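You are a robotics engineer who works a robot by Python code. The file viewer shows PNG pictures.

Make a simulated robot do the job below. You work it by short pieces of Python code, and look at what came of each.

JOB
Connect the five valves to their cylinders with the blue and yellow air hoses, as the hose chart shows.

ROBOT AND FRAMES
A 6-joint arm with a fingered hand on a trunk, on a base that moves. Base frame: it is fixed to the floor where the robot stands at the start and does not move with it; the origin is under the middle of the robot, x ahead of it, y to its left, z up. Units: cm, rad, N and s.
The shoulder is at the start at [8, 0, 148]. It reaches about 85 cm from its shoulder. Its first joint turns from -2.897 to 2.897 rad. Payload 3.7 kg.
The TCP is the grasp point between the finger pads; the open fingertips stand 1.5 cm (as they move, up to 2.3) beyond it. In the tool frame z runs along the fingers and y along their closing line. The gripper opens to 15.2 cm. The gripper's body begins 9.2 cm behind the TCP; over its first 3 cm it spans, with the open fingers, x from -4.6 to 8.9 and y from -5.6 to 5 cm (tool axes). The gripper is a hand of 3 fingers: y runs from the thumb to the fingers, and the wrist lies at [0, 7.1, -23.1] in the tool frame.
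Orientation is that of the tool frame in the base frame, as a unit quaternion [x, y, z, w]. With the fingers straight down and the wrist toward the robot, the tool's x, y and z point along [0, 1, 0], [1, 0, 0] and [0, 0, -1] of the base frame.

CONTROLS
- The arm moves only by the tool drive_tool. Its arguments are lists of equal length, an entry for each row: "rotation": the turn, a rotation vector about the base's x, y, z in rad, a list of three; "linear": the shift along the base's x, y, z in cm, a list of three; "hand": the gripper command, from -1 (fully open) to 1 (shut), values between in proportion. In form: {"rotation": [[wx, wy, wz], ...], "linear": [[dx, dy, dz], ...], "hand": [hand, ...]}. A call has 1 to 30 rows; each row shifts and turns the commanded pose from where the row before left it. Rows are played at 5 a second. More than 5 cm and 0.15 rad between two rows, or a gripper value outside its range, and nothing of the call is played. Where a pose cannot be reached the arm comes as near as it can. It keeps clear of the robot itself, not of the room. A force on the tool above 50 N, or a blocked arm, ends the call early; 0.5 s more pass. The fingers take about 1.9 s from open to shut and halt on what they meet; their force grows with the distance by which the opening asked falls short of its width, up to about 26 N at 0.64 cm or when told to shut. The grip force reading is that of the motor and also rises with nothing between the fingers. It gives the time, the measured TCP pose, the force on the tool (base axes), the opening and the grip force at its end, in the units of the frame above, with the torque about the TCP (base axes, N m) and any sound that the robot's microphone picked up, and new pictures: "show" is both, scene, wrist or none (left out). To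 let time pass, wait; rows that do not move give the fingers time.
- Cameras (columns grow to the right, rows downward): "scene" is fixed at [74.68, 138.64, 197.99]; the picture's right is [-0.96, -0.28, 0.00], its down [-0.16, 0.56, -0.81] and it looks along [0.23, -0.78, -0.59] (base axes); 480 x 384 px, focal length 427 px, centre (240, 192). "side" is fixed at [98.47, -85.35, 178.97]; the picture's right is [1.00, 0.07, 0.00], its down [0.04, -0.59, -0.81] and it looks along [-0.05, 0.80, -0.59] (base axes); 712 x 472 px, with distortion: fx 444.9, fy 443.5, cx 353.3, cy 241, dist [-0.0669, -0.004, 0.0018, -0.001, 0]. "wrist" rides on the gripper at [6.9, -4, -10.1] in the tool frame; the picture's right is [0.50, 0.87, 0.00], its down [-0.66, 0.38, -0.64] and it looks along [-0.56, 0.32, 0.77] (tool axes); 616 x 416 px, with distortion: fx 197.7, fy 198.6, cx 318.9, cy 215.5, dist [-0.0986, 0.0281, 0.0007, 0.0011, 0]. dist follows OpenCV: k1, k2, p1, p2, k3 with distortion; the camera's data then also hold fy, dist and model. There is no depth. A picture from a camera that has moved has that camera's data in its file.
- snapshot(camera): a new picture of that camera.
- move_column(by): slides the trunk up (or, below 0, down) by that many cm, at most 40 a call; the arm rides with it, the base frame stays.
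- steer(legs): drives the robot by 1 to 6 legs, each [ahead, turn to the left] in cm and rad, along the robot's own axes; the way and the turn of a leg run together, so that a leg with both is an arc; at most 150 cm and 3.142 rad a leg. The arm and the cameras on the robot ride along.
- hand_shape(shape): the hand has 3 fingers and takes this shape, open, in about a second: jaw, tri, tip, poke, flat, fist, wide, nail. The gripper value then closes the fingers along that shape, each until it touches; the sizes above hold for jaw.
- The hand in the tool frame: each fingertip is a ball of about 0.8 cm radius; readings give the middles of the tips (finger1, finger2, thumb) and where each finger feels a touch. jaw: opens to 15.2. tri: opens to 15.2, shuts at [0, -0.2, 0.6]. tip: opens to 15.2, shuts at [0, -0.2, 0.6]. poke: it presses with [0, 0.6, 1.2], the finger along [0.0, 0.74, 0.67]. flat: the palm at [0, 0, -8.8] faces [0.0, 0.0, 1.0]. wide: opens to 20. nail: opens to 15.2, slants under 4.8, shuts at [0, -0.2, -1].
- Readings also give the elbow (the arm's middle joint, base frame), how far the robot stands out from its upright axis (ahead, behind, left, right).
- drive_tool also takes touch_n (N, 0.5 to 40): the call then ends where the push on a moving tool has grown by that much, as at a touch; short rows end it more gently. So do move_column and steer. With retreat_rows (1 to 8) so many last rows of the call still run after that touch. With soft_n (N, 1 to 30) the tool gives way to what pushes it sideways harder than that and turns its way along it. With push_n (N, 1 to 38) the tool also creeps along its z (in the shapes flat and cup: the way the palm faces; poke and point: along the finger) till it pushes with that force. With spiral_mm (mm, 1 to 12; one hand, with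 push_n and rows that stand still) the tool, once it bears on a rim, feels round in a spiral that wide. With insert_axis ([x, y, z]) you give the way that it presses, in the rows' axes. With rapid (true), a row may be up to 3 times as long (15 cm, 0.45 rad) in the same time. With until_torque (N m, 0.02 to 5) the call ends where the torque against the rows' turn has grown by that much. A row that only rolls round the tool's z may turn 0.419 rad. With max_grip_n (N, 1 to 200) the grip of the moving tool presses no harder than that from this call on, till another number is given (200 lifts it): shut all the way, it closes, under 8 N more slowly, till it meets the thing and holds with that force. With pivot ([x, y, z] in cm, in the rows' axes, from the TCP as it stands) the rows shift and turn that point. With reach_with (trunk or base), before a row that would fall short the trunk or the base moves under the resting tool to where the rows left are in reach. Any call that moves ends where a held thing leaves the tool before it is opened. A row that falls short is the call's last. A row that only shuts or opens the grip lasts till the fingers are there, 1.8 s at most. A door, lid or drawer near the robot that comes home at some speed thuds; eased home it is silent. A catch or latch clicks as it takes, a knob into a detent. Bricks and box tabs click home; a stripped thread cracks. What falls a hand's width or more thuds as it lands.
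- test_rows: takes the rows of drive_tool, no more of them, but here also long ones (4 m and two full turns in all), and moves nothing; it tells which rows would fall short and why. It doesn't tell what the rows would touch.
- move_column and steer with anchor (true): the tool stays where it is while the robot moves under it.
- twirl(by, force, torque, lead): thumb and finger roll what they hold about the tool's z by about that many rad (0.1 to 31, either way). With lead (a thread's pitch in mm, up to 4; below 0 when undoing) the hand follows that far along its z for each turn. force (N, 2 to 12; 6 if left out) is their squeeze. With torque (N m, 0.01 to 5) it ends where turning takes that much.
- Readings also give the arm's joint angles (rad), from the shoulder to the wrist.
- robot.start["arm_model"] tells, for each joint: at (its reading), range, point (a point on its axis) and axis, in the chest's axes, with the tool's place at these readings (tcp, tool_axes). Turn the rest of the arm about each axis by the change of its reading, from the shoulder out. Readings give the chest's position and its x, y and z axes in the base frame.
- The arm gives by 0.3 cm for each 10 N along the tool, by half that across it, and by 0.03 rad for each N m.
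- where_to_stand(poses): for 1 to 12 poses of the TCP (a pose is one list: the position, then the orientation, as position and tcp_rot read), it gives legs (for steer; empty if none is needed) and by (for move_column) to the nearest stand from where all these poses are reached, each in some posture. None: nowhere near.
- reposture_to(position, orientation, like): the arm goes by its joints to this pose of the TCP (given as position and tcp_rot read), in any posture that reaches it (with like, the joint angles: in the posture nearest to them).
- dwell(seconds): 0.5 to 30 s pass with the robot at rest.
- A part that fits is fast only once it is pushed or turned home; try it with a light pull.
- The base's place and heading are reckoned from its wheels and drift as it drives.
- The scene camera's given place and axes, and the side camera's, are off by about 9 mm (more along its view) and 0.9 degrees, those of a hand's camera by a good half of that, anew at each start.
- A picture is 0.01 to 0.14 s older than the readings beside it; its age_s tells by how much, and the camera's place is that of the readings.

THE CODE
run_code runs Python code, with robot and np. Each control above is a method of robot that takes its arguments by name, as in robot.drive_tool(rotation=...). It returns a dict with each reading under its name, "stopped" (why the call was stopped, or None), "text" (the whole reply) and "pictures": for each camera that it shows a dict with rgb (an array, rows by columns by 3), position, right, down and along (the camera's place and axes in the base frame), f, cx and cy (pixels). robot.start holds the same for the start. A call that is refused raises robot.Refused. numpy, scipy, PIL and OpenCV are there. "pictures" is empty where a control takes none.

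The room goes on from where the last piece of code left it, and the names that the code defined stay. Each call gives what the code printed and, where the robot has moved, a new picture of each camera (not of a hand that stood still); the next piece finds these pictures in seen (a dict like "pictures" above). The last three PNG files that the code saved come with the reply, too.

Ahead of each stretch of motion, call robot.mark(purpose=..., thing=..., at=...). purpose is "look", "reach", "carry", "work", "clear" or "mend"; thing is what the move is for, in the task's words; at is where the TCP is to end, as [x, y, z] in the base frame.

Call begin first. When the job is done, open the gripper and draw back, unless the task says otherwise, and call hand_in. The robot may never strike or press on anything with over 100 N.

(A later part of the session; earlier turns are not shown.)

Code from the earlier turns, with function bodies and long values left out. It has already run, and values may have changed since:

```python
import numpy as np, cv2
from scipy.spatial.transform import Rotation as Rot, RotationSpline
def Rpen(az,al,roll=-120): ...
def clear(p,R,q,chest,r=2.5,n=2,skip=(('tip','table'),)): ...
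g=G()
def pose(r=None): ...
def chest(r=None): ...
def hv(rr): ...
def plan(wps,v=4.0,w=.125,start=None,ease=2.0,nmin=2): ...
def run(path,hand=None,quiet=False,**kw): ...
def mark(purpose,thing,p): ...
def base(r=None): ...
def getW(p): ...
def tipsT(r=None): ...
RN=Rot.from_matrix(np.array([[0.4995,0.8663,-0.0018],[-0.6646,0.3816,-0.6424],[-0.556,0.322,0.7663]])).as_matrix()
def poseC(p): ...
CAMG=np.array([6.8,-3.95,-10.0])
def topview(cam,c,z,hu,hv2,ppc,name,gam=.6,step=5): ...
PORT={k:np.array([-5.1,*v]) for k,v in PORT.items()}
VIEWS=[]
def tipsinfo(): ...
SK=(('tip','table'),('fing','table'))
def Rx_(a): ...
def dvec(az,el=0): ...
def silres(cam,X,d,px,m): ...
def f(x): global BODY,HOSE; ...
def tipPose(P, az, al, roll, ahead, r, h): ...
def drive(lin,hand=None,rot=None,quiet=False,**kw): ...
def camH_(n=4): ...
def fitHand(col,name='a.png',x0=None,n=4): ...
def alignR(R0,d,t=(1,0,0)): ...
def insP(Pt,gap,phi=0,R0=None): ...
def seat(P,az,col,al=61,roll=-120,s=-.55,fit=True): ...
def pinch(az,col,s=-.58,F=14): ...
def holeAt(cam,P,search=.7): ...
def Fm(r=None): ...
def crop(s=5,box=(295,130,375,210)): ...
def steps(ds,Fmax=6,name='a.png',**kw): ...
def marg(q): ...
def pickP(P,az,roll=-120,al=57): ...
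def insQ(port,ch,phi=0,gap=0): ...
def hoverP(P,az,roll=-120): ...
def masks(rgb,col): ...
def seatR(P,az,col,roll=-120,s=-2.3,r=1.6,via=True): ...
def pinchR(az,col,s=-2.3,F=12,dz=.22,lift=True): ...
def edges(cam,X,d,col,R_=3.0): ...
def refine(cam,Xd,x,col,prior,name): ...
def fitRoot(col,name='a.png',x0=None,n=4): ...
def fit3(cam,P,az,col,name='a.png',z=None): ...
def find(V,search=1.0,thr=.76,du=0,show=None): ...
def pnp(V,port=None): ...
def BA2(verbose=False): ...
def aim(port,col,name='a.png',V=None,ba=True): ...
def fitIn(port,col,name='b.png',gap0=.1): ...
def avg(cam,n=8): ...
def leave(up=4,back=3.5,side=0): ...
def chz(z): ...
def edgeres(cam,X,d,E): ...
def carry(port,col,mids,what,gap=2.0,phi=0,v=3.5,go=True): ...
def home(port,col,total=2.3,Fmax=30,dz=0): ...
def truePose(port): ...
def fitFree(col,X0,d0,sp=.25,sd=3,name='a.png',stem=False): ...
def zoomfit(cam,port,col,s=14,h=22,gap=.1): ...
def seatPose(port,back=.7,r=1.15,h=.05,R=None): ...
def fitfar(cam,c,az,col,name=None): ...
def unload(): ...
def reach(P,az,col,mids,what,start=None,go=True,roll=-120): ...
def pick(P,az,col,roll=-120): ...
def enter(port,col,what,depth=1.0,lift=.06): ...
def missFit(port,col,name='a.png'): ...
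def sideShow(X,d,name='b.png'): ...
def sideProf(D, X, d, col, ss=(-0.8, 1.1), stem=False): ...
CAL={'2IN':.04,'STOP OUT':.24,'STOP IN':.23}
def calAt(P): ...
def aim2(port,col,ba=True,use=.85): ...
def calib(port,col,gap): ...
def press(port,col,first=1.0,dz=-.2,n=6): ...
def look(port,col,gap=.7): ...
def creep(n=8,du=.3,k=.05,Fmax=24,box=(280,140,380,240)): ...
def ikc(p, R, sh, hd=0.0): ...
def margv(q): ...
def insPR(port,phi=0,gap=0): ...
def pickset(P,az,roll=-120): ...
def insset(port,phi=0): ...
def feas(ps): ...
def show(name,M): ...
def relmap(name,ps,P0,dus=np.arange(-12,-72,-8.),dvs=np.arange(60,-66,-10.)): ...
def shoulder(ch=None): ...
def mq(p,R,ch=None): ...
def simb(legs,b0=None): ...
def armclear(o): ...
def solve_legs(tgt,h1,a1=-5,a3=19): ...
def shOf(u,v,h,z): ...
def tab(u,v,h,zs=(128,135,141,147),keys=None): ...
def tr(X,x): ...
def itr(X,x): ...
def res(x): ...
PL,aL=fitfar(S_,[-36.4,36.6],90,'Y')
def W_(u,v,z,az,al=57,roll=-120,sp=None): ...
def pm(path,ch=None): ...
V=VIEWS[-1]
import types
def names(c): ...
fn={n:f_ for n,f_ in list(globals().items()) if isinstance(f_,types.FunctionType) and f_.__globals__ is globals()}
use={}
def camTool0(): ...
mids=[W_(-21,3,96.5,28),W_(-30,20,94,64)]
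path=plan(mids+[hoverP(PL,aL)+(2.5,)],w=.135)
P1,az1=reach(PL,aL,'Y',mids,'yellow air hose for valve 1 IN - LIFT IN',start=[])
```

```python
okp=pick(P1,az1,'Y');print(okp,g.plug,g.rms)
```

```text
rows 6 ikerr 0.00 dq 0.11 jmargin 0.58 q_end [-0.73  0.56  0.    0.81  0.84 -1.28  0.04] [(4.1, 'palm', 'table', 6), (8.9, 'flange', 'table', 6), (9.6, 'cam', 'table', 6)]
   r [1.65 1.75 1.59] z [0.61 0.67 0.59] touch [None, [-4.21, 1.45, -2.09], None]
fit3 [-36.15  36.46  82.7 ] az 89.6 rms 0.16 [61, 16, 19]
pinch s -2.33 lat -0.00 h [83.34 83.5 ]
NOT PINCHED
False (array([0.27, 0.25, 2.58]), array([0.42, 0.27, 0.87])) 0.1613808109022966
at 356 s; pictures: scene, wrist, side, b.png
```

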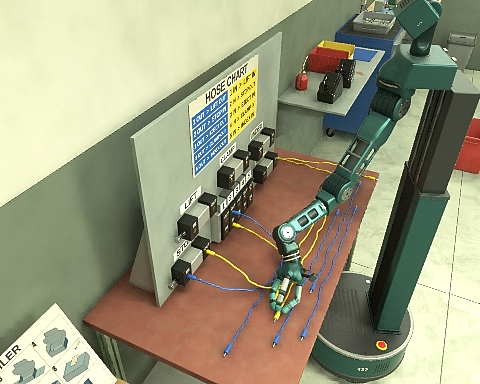

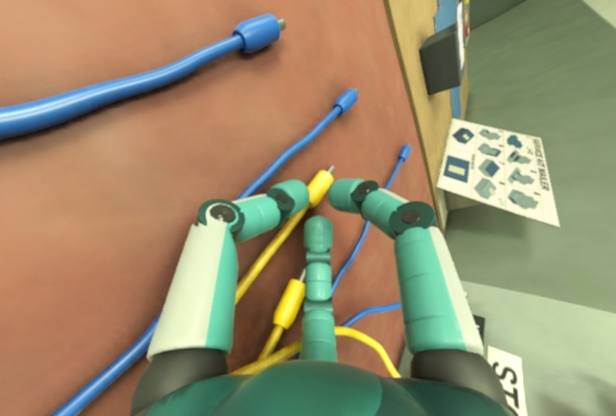

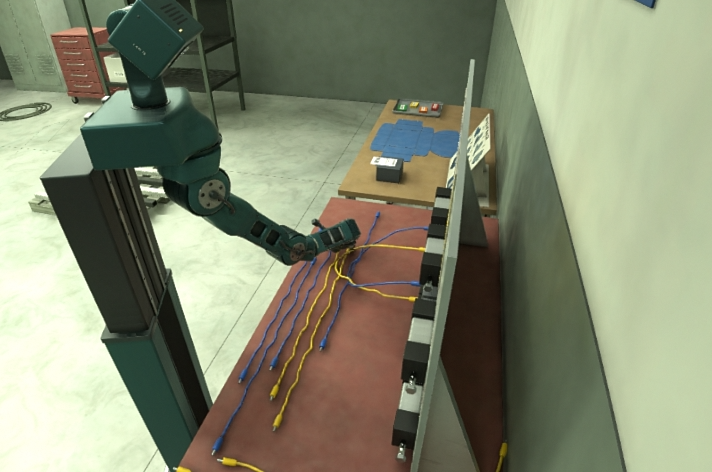

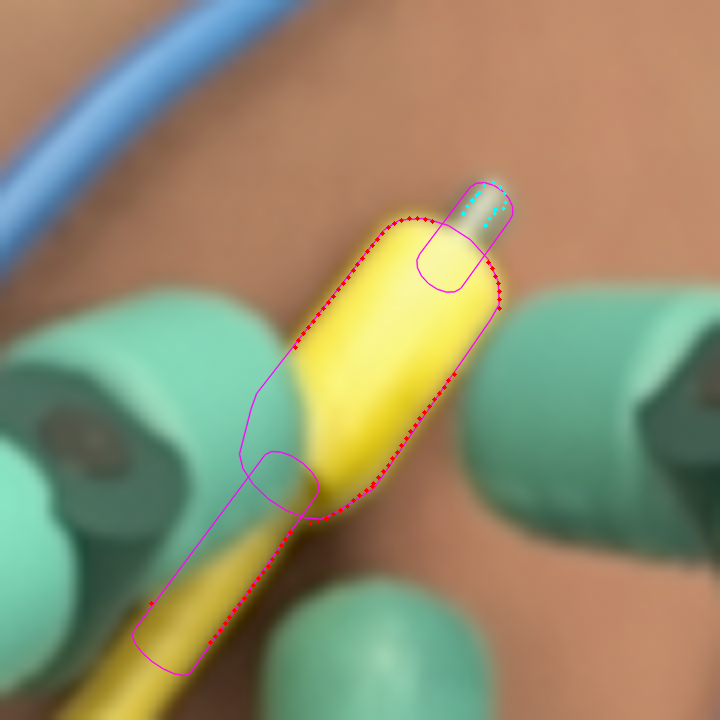

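```python
p_,R_=pose();tc=np.array(g.r['touch'][1]);print(p_+R_@tc,tipsT(),g.r['force'],p_)
cam=getW(avg('wrist',4));topview(cam,[-37,32],82.35,9,12,40,'a.png',step=2)
for al in (57,52,48,45):
    pa,Ra=tipPose(g.P,g.az,al,-120,-2.3,1.6,82.82);print(al,pa+Ra@tc)
```

```text
[-32.71  30.99  83.11] [[-36.13  35.68  85.46]
 [-34.62  34.38  83.31]
 [-37.55  34.35  83.47]] [-0.2, 0.2, 4.2] [-36.14  34.27  84.41]
57 [-32.83  30.72  82.52]
52 [-32.83  30.7   82.82]
48 [-32.83  30.71  83.06]
45 [-32.83  30.73  83.24]
at 356 s; pictures: a.png
```

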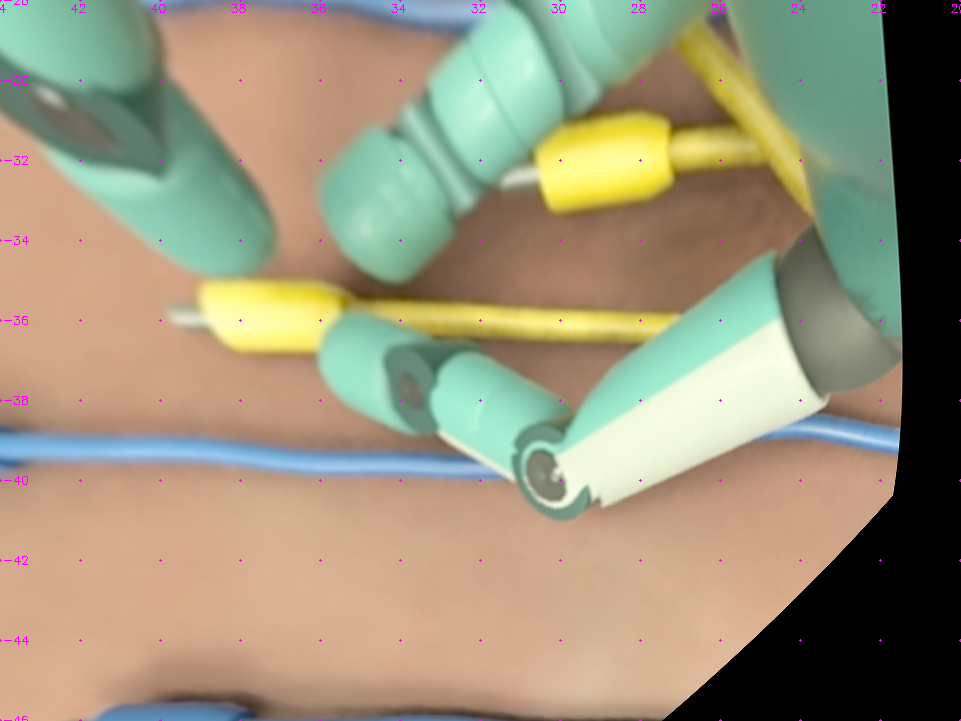

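```python
def reseat(P,az,col,al,r=1.35,lat=0,h=83.05,roll=-120):
    pa,Ra=tipPose(P+lat*dvec(az+90),az,al,roll,-2.3,r,h);run(plan([(pa,Ra,.6)]),hand=hv(r),quiet=True)
    drive([[0,0,0]]*2,push_n=2.5,insert_axis=[0,0,-1],quiet=True);tipsinfo()
    W=avg('wrist',3);cam=getW(W);P,az=fit3(cam,P,az,col,'b.png');pc,Rc=poseC(W);t=pc+np.array(g.r['fingertips'])@Rc.T;m=(t[1]+t[2])/2-P
    g.off=(m@dvec(az),m@dvec(az+90));g.th=t[1:,2];print('pinch s %.2f lat %.2f h'%g.off,t[1:,2]);return P,az
P1,az1=reseat(g.P,g.az,'Y',52,1.35,.12)
if abs(g.off[1])<.5 and abs(g.off[0]+2.3)<.7 and g.th.max()<83.15: pinchR(az1,'Y',dz=.12);print(g.plug,g.rms)
```

```text
r [1.35 1.33 1.45] z [0.66 0.51 0.54] touch [None, [-4.09, 1.75, -2.26], None]
fit3 [-36.13  36.36  82.7 ] az 88.5 rms 0.19 [48, 17, 4]
pinch s -2.52 lat 0.33 h [83.17 83.07]
at 359 s; pictures: scene, wrist, side, b.png
```

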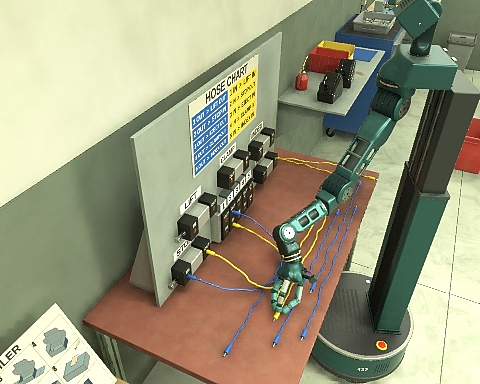

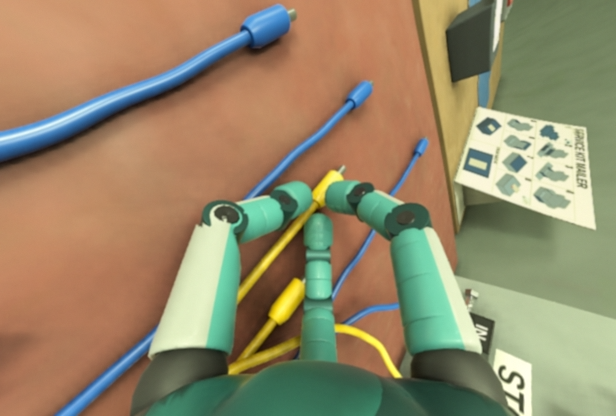

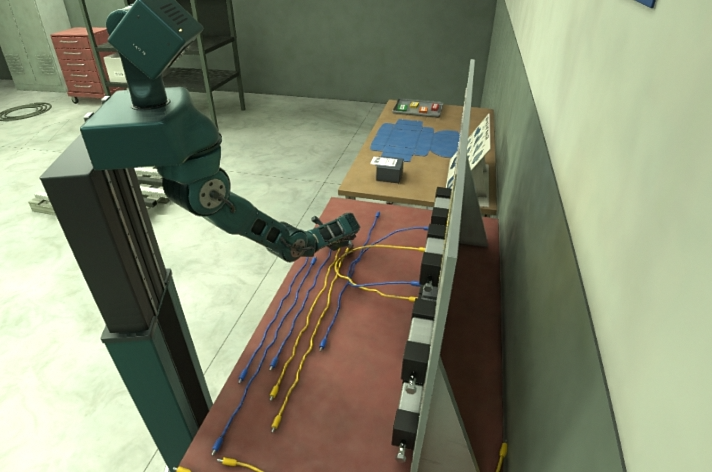

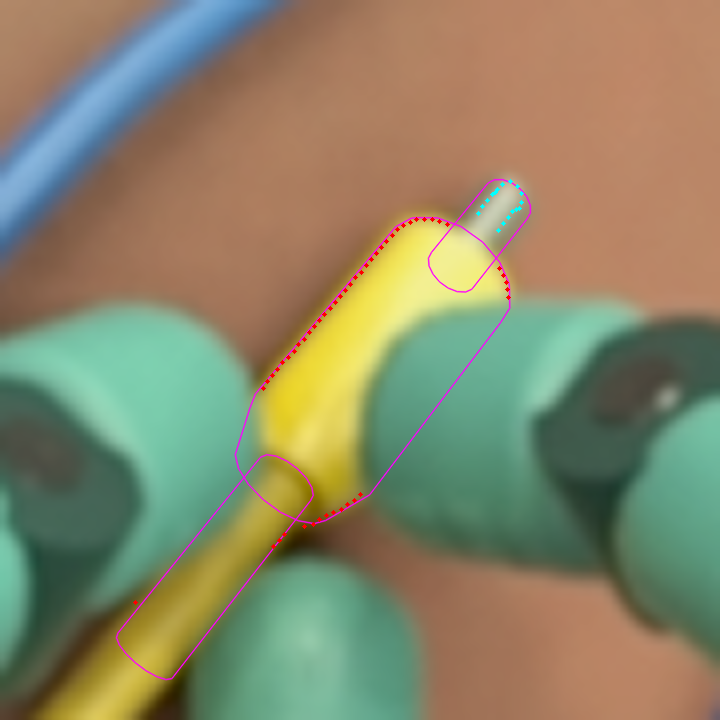

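```python
p_,R_=pose();tc=np.array(g.r['touch'][1]);print(p_+R_@tc,g.r['force'])
P1,az1=reseat(P1-.15*dvec(az1),az1,'Y',46,1.35,.05,h=82.92)
if abs(g.off[1])<.5 and abs(g.off[0]+2.45)<.7 and g.th.max()<83.05: pinchR(az1,'Y',s=-2.45,dz=.14);print(g.plug,g.rms)
```

```text
[-32.82  30.59  83.32] [-0.9, 1.3, 3.5]
   r [1.35 1.4  1.23] z [0.66 0.57 0.62] touch [None, [-1.36, 0.19, 1.59], [-0.51, -1.42, 1.58]]
fit3 [-36.17  36.36  82.7 ] az 88.6 rms 0.19 [51, 19, 10]
pinch s -2.55 lat 0.09 h [83.03 83.04]
t 361.5 stop None p [-36.05  34.07  83.93] F [ 1.31 -1.7   7.2 ] w 0.0 gf 10.2 {'mean force': [-0.28, -1.41, 5.79], 'touch': [[0.33, 0.27, 1.26], None, None], "joints allow a turn about the tool's z of": [2.269, -3.491], 'stops so far': 1}
[[0.5, 0.28, 0.47], [-0.77, 0.58, 0.85], [-0.04, -0.96, 0.68]] [84.02 83.07 83.09]
t 362.4 stop None p [-36.11  33.95  84.69] F [ 0.13  0.43 -0.7 ] w 0.0 gf 4.9 {"joints allow a turn about the tool's z of": [2.269, -3.491], 'stops so far': 1}
[[0.3, 0.12, 0.48], [-0.77, 0.58, 0.85], [-0.04, -0.96, 0.68]]
root: ahead 1.03 lat -0.13 up -0.07 yaw -1.4 pitch 8.6 rms 0.16 [57, 17, 0] tip [2.28 1.63 4.75]
(array([0.81, 0.71, 2.79]), array([0.56, 0.35, 0.75])) 0.16488232673320669
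at 363 s; pictures: scene, wrist, side, b.png, a.png
```

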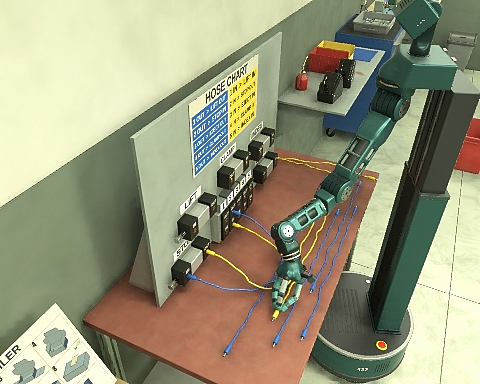

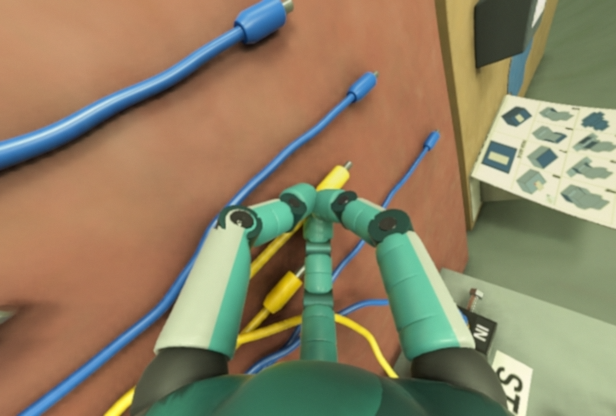

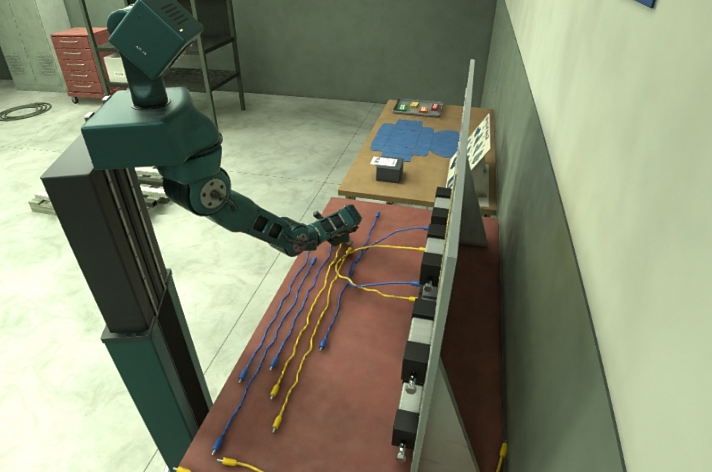

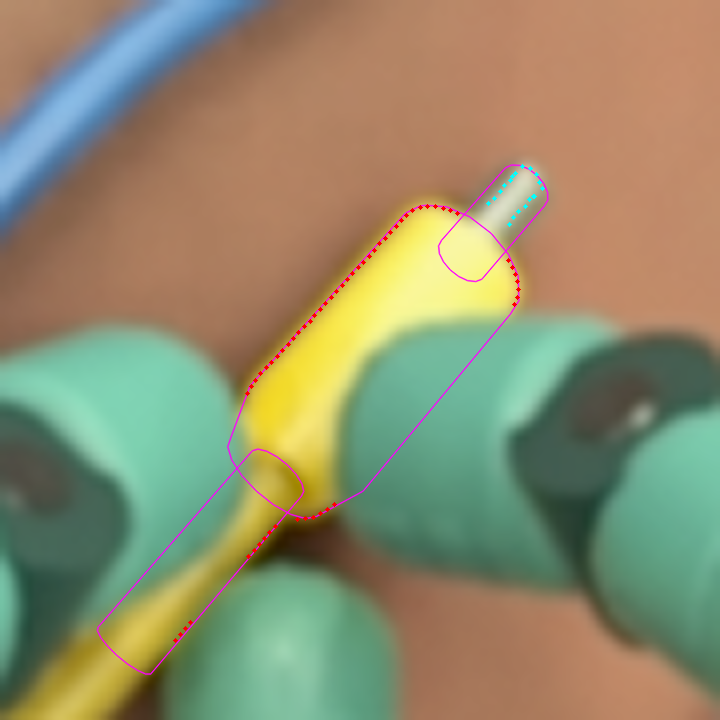

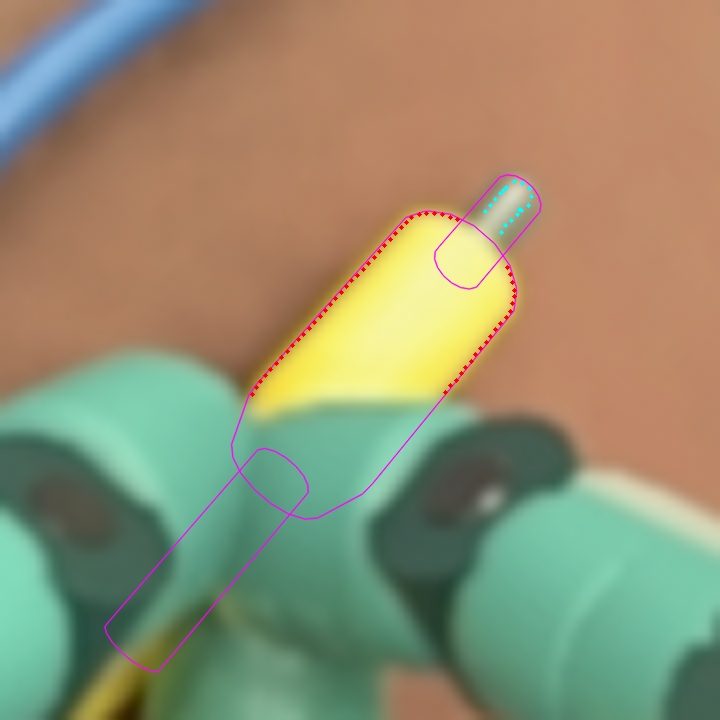

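```python
mids=[W_(-35,33,91.5,80,47),W_(-25,32.5,102.5,38,48)]
pi_,Ri=insP(PORT['LIFT IN'],2.0);path=plan(mids+[(pi_+[-1,0,1.2],Ri,2.5),(pi_,Ri,1.3)],v=3.5);pm(path)
carry('LIFT IN','Y',mids,'yellow air hose to LIFT IN')
e_,d_=aim2('LIFT IN','Y',ba=False)
```

```text
margins [0.52, 0.57, 0.5, 0.45, 0.44, 0.44, 0.45, 0.46, 0.48, 0.5, 0.52, 0.55, 0.59, 0.65, 0.72, 0.69, 0.63, 0.59, 0.58]
rows 18 ikerr 0.01 dq 0.18 jmargin 0.44 q_end [-0.78  0.99  0.    0.88 -0.09 -1.15  1.91] [(5.2, 'tip', 'LIFT', 18), (5.7, 'fing', 'LIFT', 18), (6.6, 'palm', 'table', 0)]
every row is in reach
t 366.6 stop None p [-12.62  33.71 105.83] F [-0.18 -0.13 -0.5 ] w 0.0 gf 5.6 {"joints allow a turn about the tool's z of": [0.873, -0.524], 'stops so far': 1}
   off target [-0.09  0.07 -0.13] ang 0.006
[[0.19, 0.09, 0.4], [-0.77, 0.58, 0.85], [-0.04, -0.96, 0.68]]
root: ahead 1.09 lat -0.05 up -0.03 yaw 0.6 pitch 9.9 rms 0.19 [61, 19, 0] tip [2.52 1.5  4.71]
['LIFT IN'] [0.] shift [ 0.06  0.02 -0.01] tip [ -7.27  33.71 104.98] dir [1.   0.03 0.02] to hole [ 2.17 -0.21 -0.09]
root: ahead 1.12 lat -0.05 up -0.02 yaw 0.4 pitch 9.5 rms 0.21 [61, 19, 0] tip [2.51 1.51 4.75]
['LIFT IN'] [0.] shift [ 0.06  0.02 -0.01] tip [ -7.24  33.7  104.95] dir [1.   0.02 0.02] to hole [ 2.15 -0.19 -0.06]
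side: body -0.00 (68) stem -0.07 (76) cal 0.21 -> -0.26 True
=> e [ 1.96 -0.08  0.13] dir [ 1.    0.01 -0.01]
at 367 s; pictures: scene, wrist, side, a.png, b.png
```

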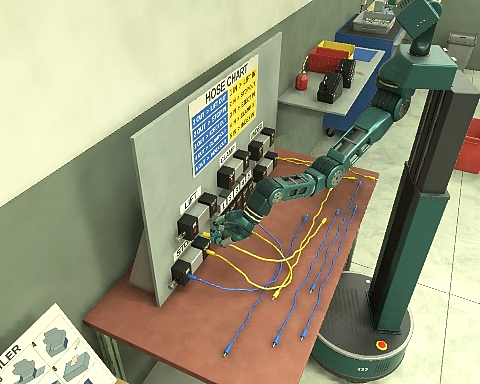

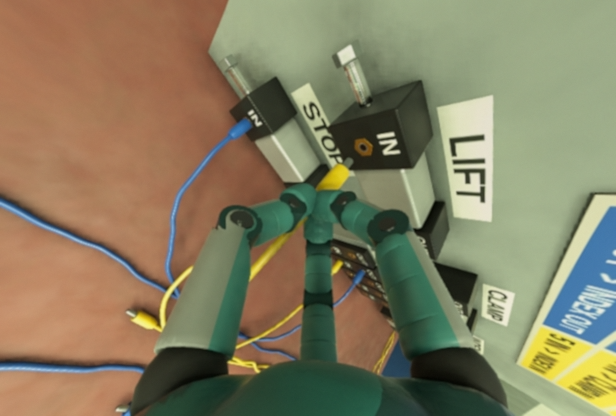

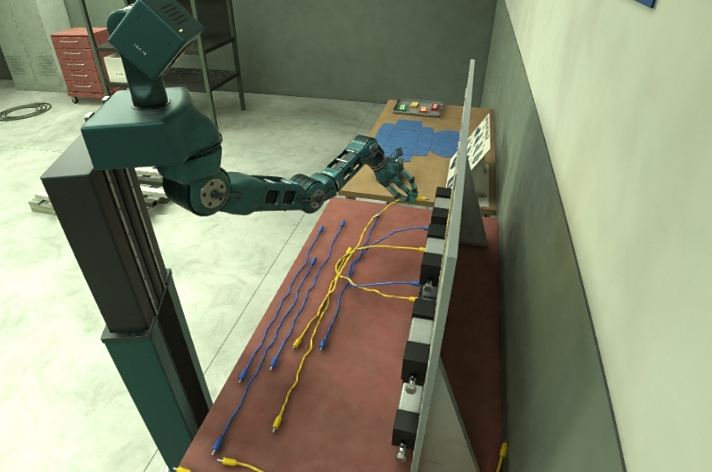

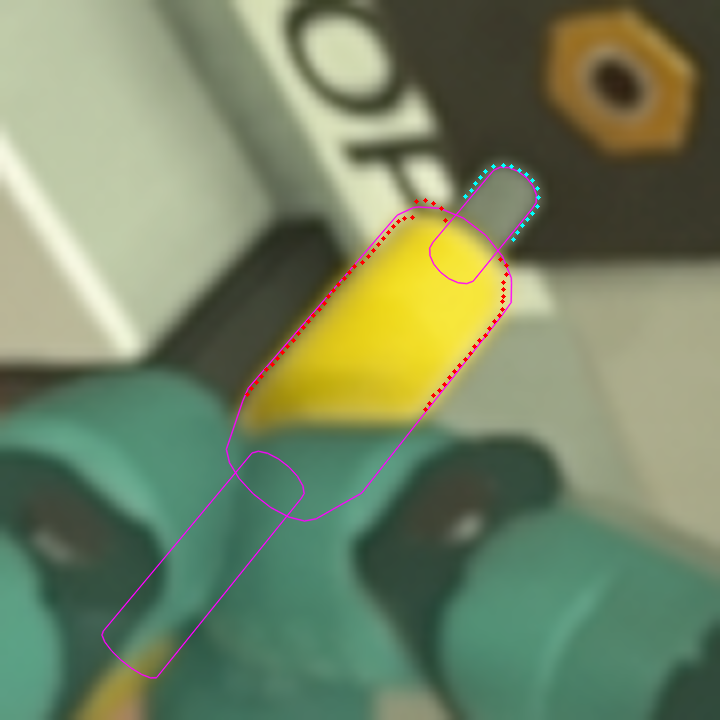

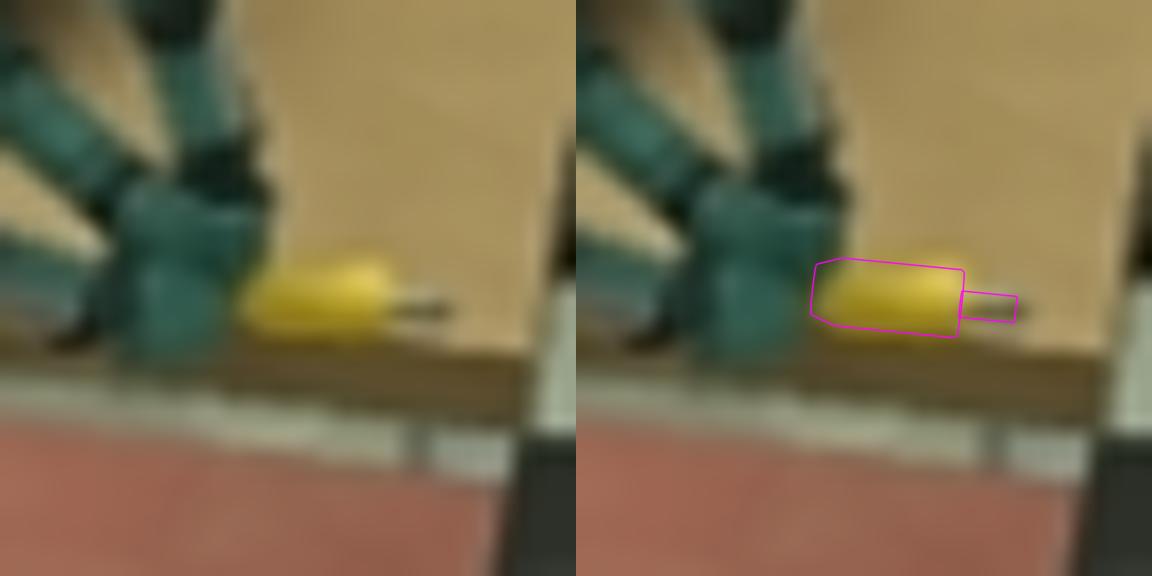

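```python
g.e=np.array([2.02,-.12,.07]);g.dd=np.array([1,.012,0.003])
gap,F=enter('LIFT IN','Y','yellow air hose into LIFT IN',depth=.85)
```

```text
entered F [-4.3 -0.3 -0.6] None [[0.19, 0.09, 0.4], [-0.77, 0.58, 0.85], [-0.04, -0.96, 0.68]]
front gap 0.56 [-0. -0.] [ 0.9 -0. ] 0
at 369 s; pictures: scene, wrist, side, c.png
```

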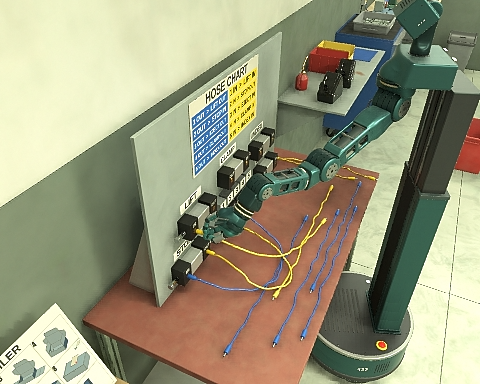

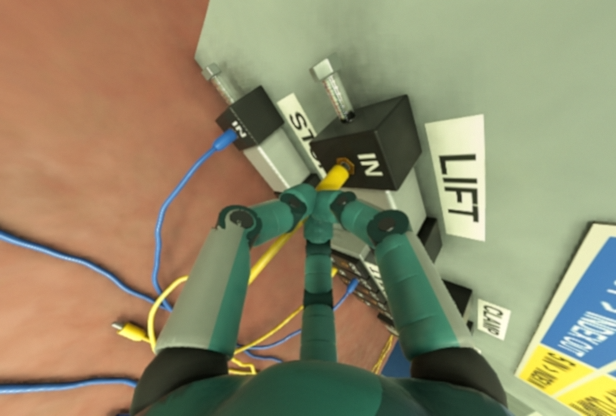

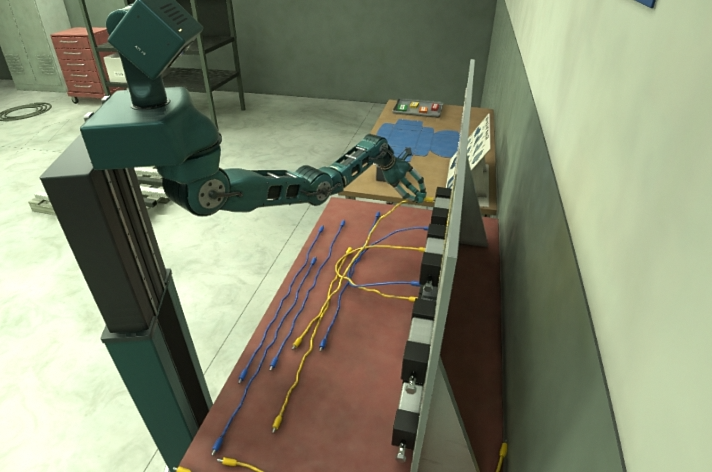

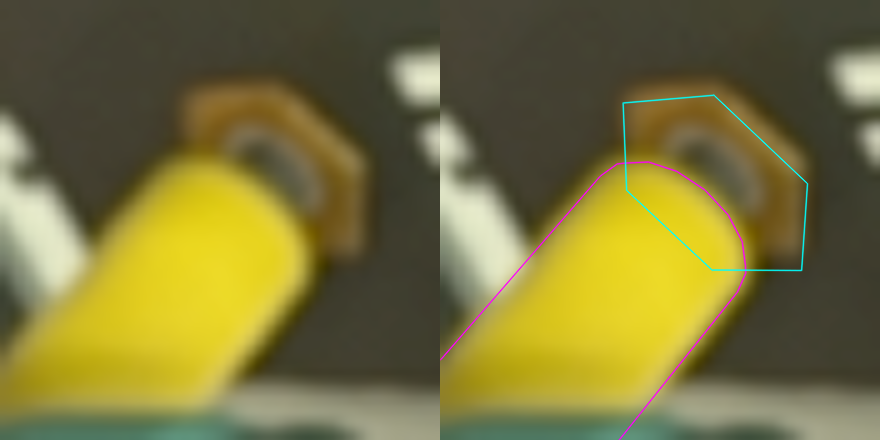

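```python
def behind(port,col,gap,h=-.15,R=None,phi=0):
    pc,Rc=truePose(port);p0,R0=pose();Rt=Rx_(phi)@Rpen(0,57,-120) if R is None else R
    pt,_=seatPose(port,back=gap+.85,r=1.15,h=h,R=Rt);d=pt-pc;rv_=Rot.from_matrix(Rt@Rc.T).as_rotvec()
    if np.linalg.norm(rv_)<.04: rv_=rv_*0;pt,_=seatPose(port,back=gap+.85,r=1.15,h=h,R=Rc);d=pt-pc
    print('step',d.round(2),'turn',rv_.round(2));n=max(2,int(np.ceil(np.linalg.norm(rv_)/.07)))
    mark('work','push the air hose plug home in '+port,p0+d+[2.2,0,0]);d0=np.array([-.25,0,0])
    drive([d0,[0,0,0]]+[(d-d0)/n]*n+[[0,0,0]]*2,rot=[[0,0,0]]*2+[rv_/n]*n+[[0,0,0]]*2,hand=[hv(1.7)]*(n+2)+[hv(1.15)]*2,max_grip_n=10,quiet=True)
    print(pose()[0]-PORT[port],Fm().round(1),g.r['fingertips']);return look(port,col,gap)
def shove(port,col,first=1.25,dv=0,dz=0,n=6):
    r=drive([[first/3,dv,dz]]+[[first/3,0,0]]*2+[[0,0,0]]*2,quiet=True);F=Fm();heard=r.get('heard')
    print(pose()[0],F.round(1),r['finger_force'],r['fingertips'],[a is not None for a in r.get('touch') or []],heard,r['stopped'])
    if not heard and not r['stopped']: heard=creep(n,du=.35,Fmax=18)
    gap=fitIn(port,col)
    if heard and 'snap' in str(heard):
        g.filled.add(port);o,s=calib(port,col,.05)
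        if s>45 and abs(o-calAt(PORT[port]))<.35: CAL[port]=o
        print('LATCHED',port,sorted(g.filled))
    return heard
rel,Xw,dw=behind('LIFT IN','Y',.62)
```

```text
step [-0.25 -0.19 -0.64] turn [ 0.   -0.17 -0.01]
[-4.8   0.01  0.64] [-0.3  0.4  0.6] [[0.97, 0.66, 0.63], [-1.05, 0.6, 0.55], [0.1, -1.14, 0.61]]
free fit [-0.02 -0.18  0.07] [ 1.5 -0.6]
tips rel. rear [[-0.11, -0.05, 1.34], [-1.14, -1.0, -0.12], [-1.02, 1.08, -0.04]] dir [ 1.    0.03 -0.01] rear-port [-3.64 -0.22  0.08] side 0.11 (47) cal 0.21
at 371 s; pictures: scene, wrist, side, a.png, c.png
```

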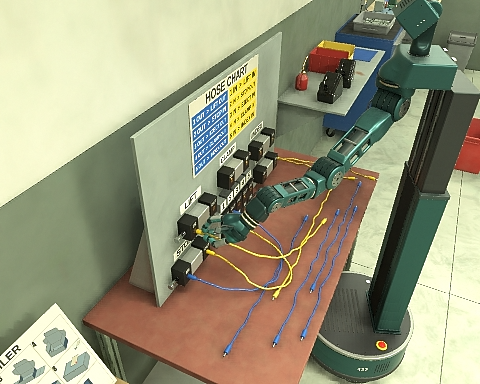

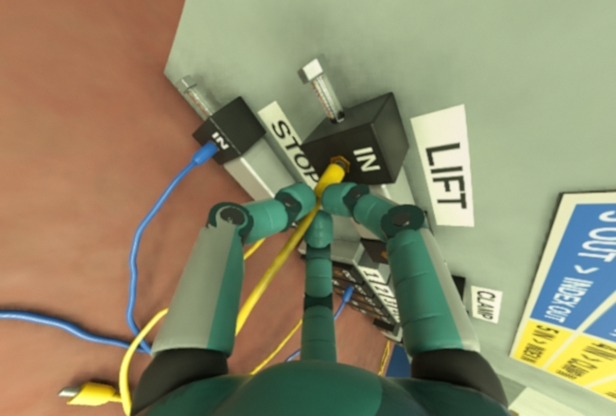

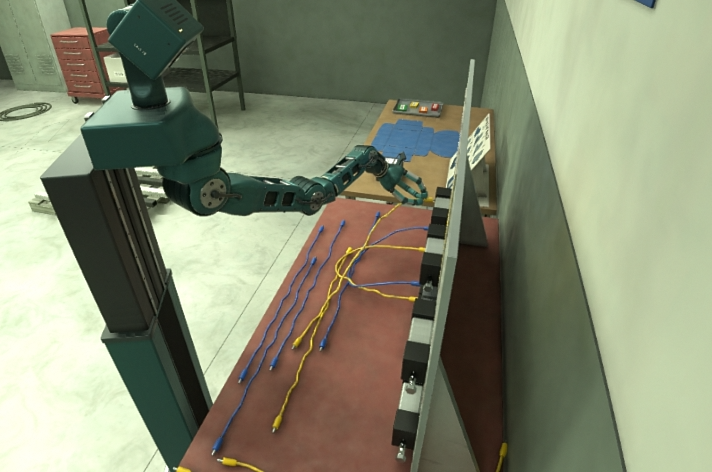

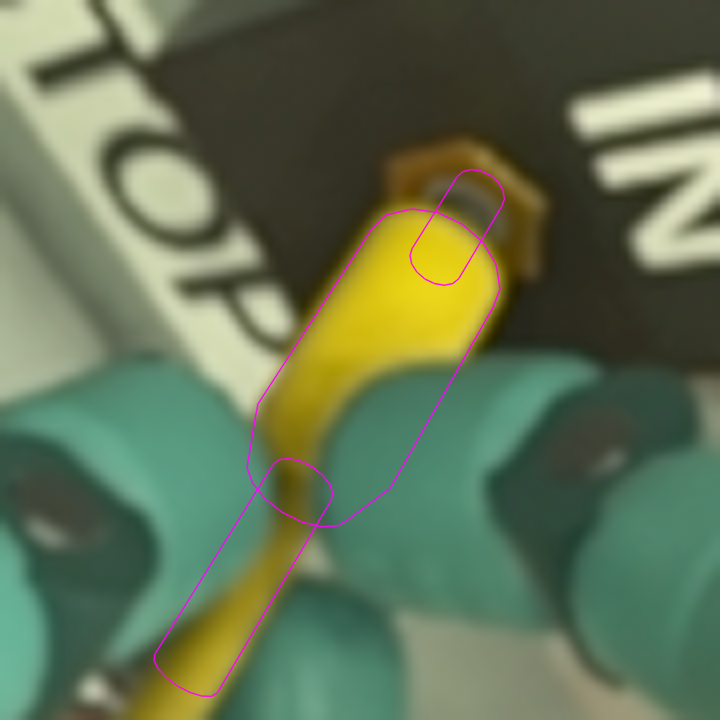

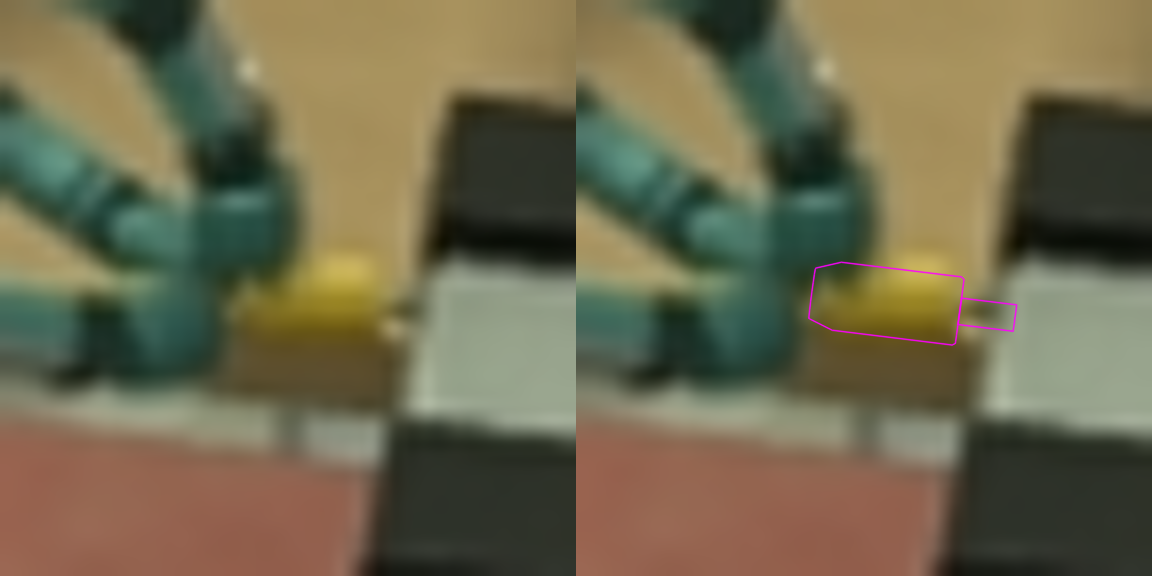

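```python
shove('LIFT IN','Y',first=1.1,dz=-.1)
```

```text
[ -9.46  33.56 105.6 ] [-7.   0.   2.7] 3.7 [[0.94, 0.43, 0.51], [-1.03, 0.64, 0.63], [0.1, -1.14, 0.61]] [True, False, True] None None
[ -9.41  33.56 105.49] [-9.2 -0.1  2. ] 3.7 [[0.94, 0.43, 0.51], [-1.03, 0.64, 0.63], [0.1, -1.14, 0.61]] [True, False, True] None None
[ -9.39  33.6  105.69] [-10.4  -0.5   2.1] 1.2 [[0.81, 0.49, 0.52], [-1.03, 0.64, 0.63], [0.1, -1.14, 0.61]] [True, True, True] None None
[ -8.89  33.52 105.72] [-8.3  1.3  1.6] 3.4 [[0.81, 0.49, 0.52], [-1.03, 0.61, 0.65], [-0.06, -1.29, 0.61]] [True, True, True] None None
[ -8.8   33.58 105.8 ] [-10.2   0.7   1.3] 1.9 [[0.73, 0.43, 0.48], [-1.03, 0.61, 0.65], [-0.07, -1.29, 0.78]] [True, True, True] None None
[ -8.51  33.66 105.74] [-10.8   0.1   1.3] 0.6 [[0.82, 0.45, 0.55], [-1.19, 0.72, 0.68], [0.01, -1.48, 0.68]] [False, True, True] None None
[ -7.73  33.64 105.93] [-5.8  1.2  1.6] 1.1 [[1.0, 0.51, 0.62], [-1.31, 0.78, 0.69], [0.0, -1.56, 0.7]] [False, True, True] None None
front gap 0.59 [ 0.12 -0.03] [0.1 1.3] 0
at 379 s; pictures: scene, wrist, side, a.png, b.png
```

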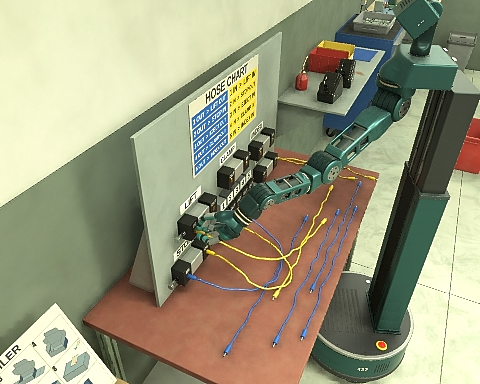

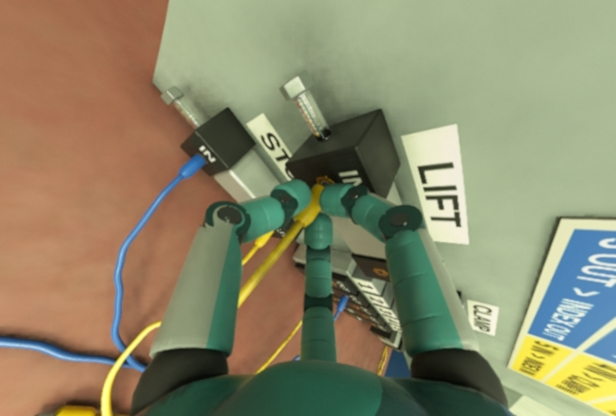

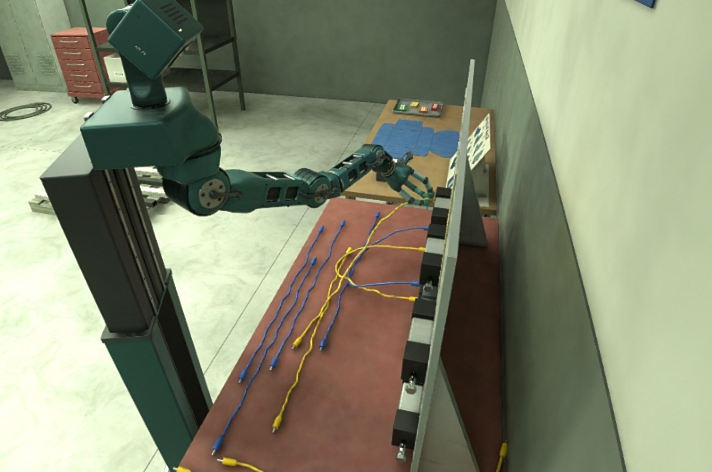

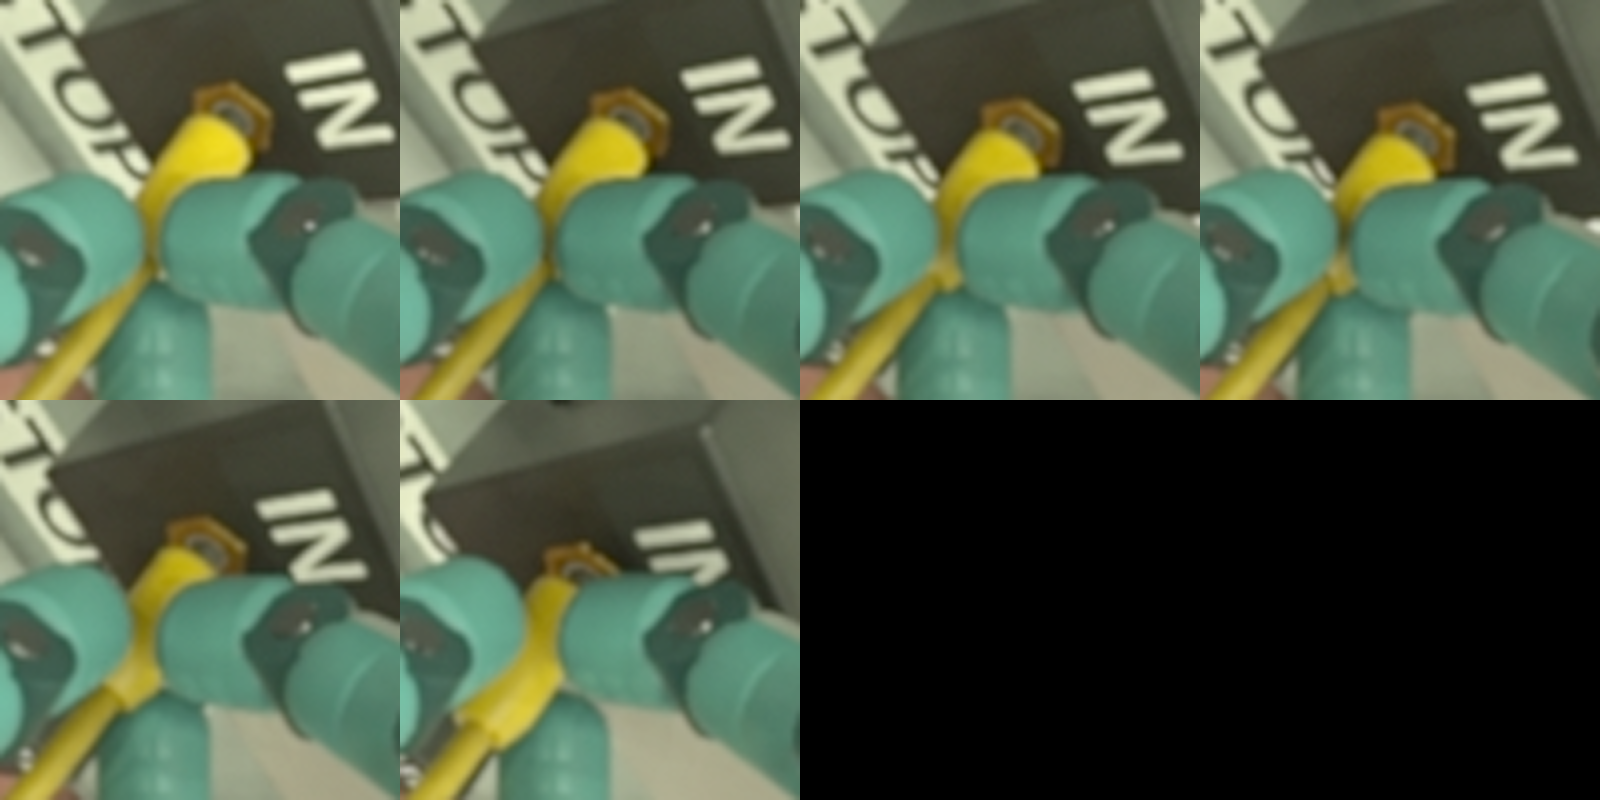

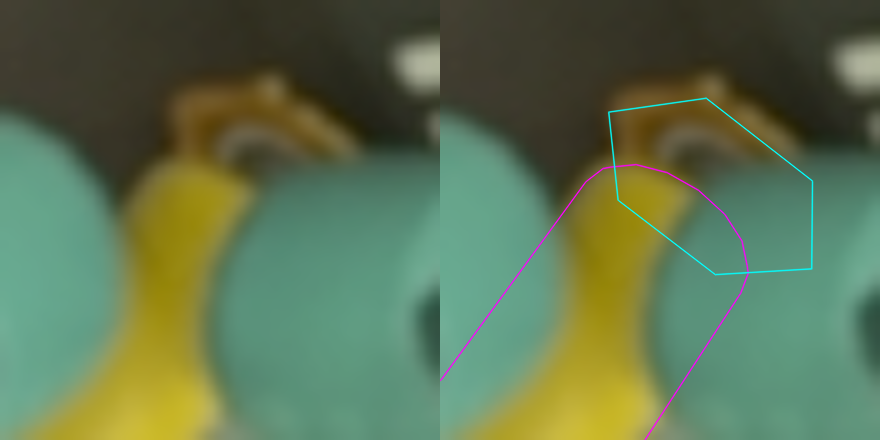

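```python
def behind(port,col,gap,h=-.03,al=72,phi=0,r=1.1,ro=1.7,pre=-.25,purpose='work'):
    pc,Rc=truePose(port);p0,R0=pose();Rt=Rx_(phi)@Rpen(0,al,-120)
    pt,_=seatPose(port,back=gap+.7,r=r,h=h,R=Rt);d=pt-pc;rv_=Rot.from_matrix(Rt@Rc.T).as_rotvec()
    print('step',d.round(2),'turn',rv_.round(2),mq(p0+d,Rt));n=max(2,int(np.ceil(np.linalg.norm(rv_)/.1)))
    print(clear(p0+d+[1.5,0,0],Rt,mq(p0+d,Rt)[1],chest(),r=1.1,n=3,skip=SK))
    mark(purpose,'push the air hose plug home in '+port,p0+d+[2.,0,0]);d0=np.array([pre,0,0])
    drive([d0*.2,d0*.8]+[(d-d0)/n]*n+[[0,0,0]]*2,rot=[[0,0,0]]*2+[rv_/n]*n+[[0,0,0]]*2,hand=[hv(ro)]*(n+2)+[hv(r)]*2,max_grip_n=26,quiet=True)
    print(pose()[0]-PORT[port],Fm().round(1),g.r['finger_force'],g.r['fingertips']);return look(port,col,gap)
print(mq(*seatPose('LIFT IN',1.3,1.1,0,Rpen(0,72,-120))))
mark('mend','yellow air hose plug in LIFT IN',pose()[0]+[-2,0,0]);drive([[0,0,0]]*2,hand=hv(2.0),quiet=True)
rel,Xw,dw=behind('LIFT IN','Y',.62,ro=2.0,pre=-1.5,purpose='mend')
```

```text
(0.48, array([-0.84,  0.89,  0.  ,  0.78, -0.56, -0.82,  2.06]))
step [-2.54 -0.29 -0.23] turn [-0.   -0.26  0.  ] (0.48, array([-0.84,  0.89,  0.  ,  0.78, -0.56, -0.82,  2.06]))
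[(1.7, 'tip', 'LIFT'), (3.2, 'fing', 'LIFT'), (7.0, 'tip', 'panel')]
[-4.92 -0.19  0.73] [-0.2  0.4  0.2] 3.0 [[0.47, 0.29, 0.42], [-0.89, 0.56, 0.54], [-0.12, -1.0, 0.58]]
free fit [-0.03 -0.07  0.08] [ 1.5 -0.9]
tips rel. rear [[-0.84, -0.05, 1.12], [-1.05, -0.98, 0.1], [-1.05, 0.76, -0.03]] dir [ 1.    0.03 -0.02] rear-port [-3.65 -0.1   0.11] side 0.11 (56) cal 0.21
at 384 s; pictures: scene, wrist, side, a.png, c.png
```

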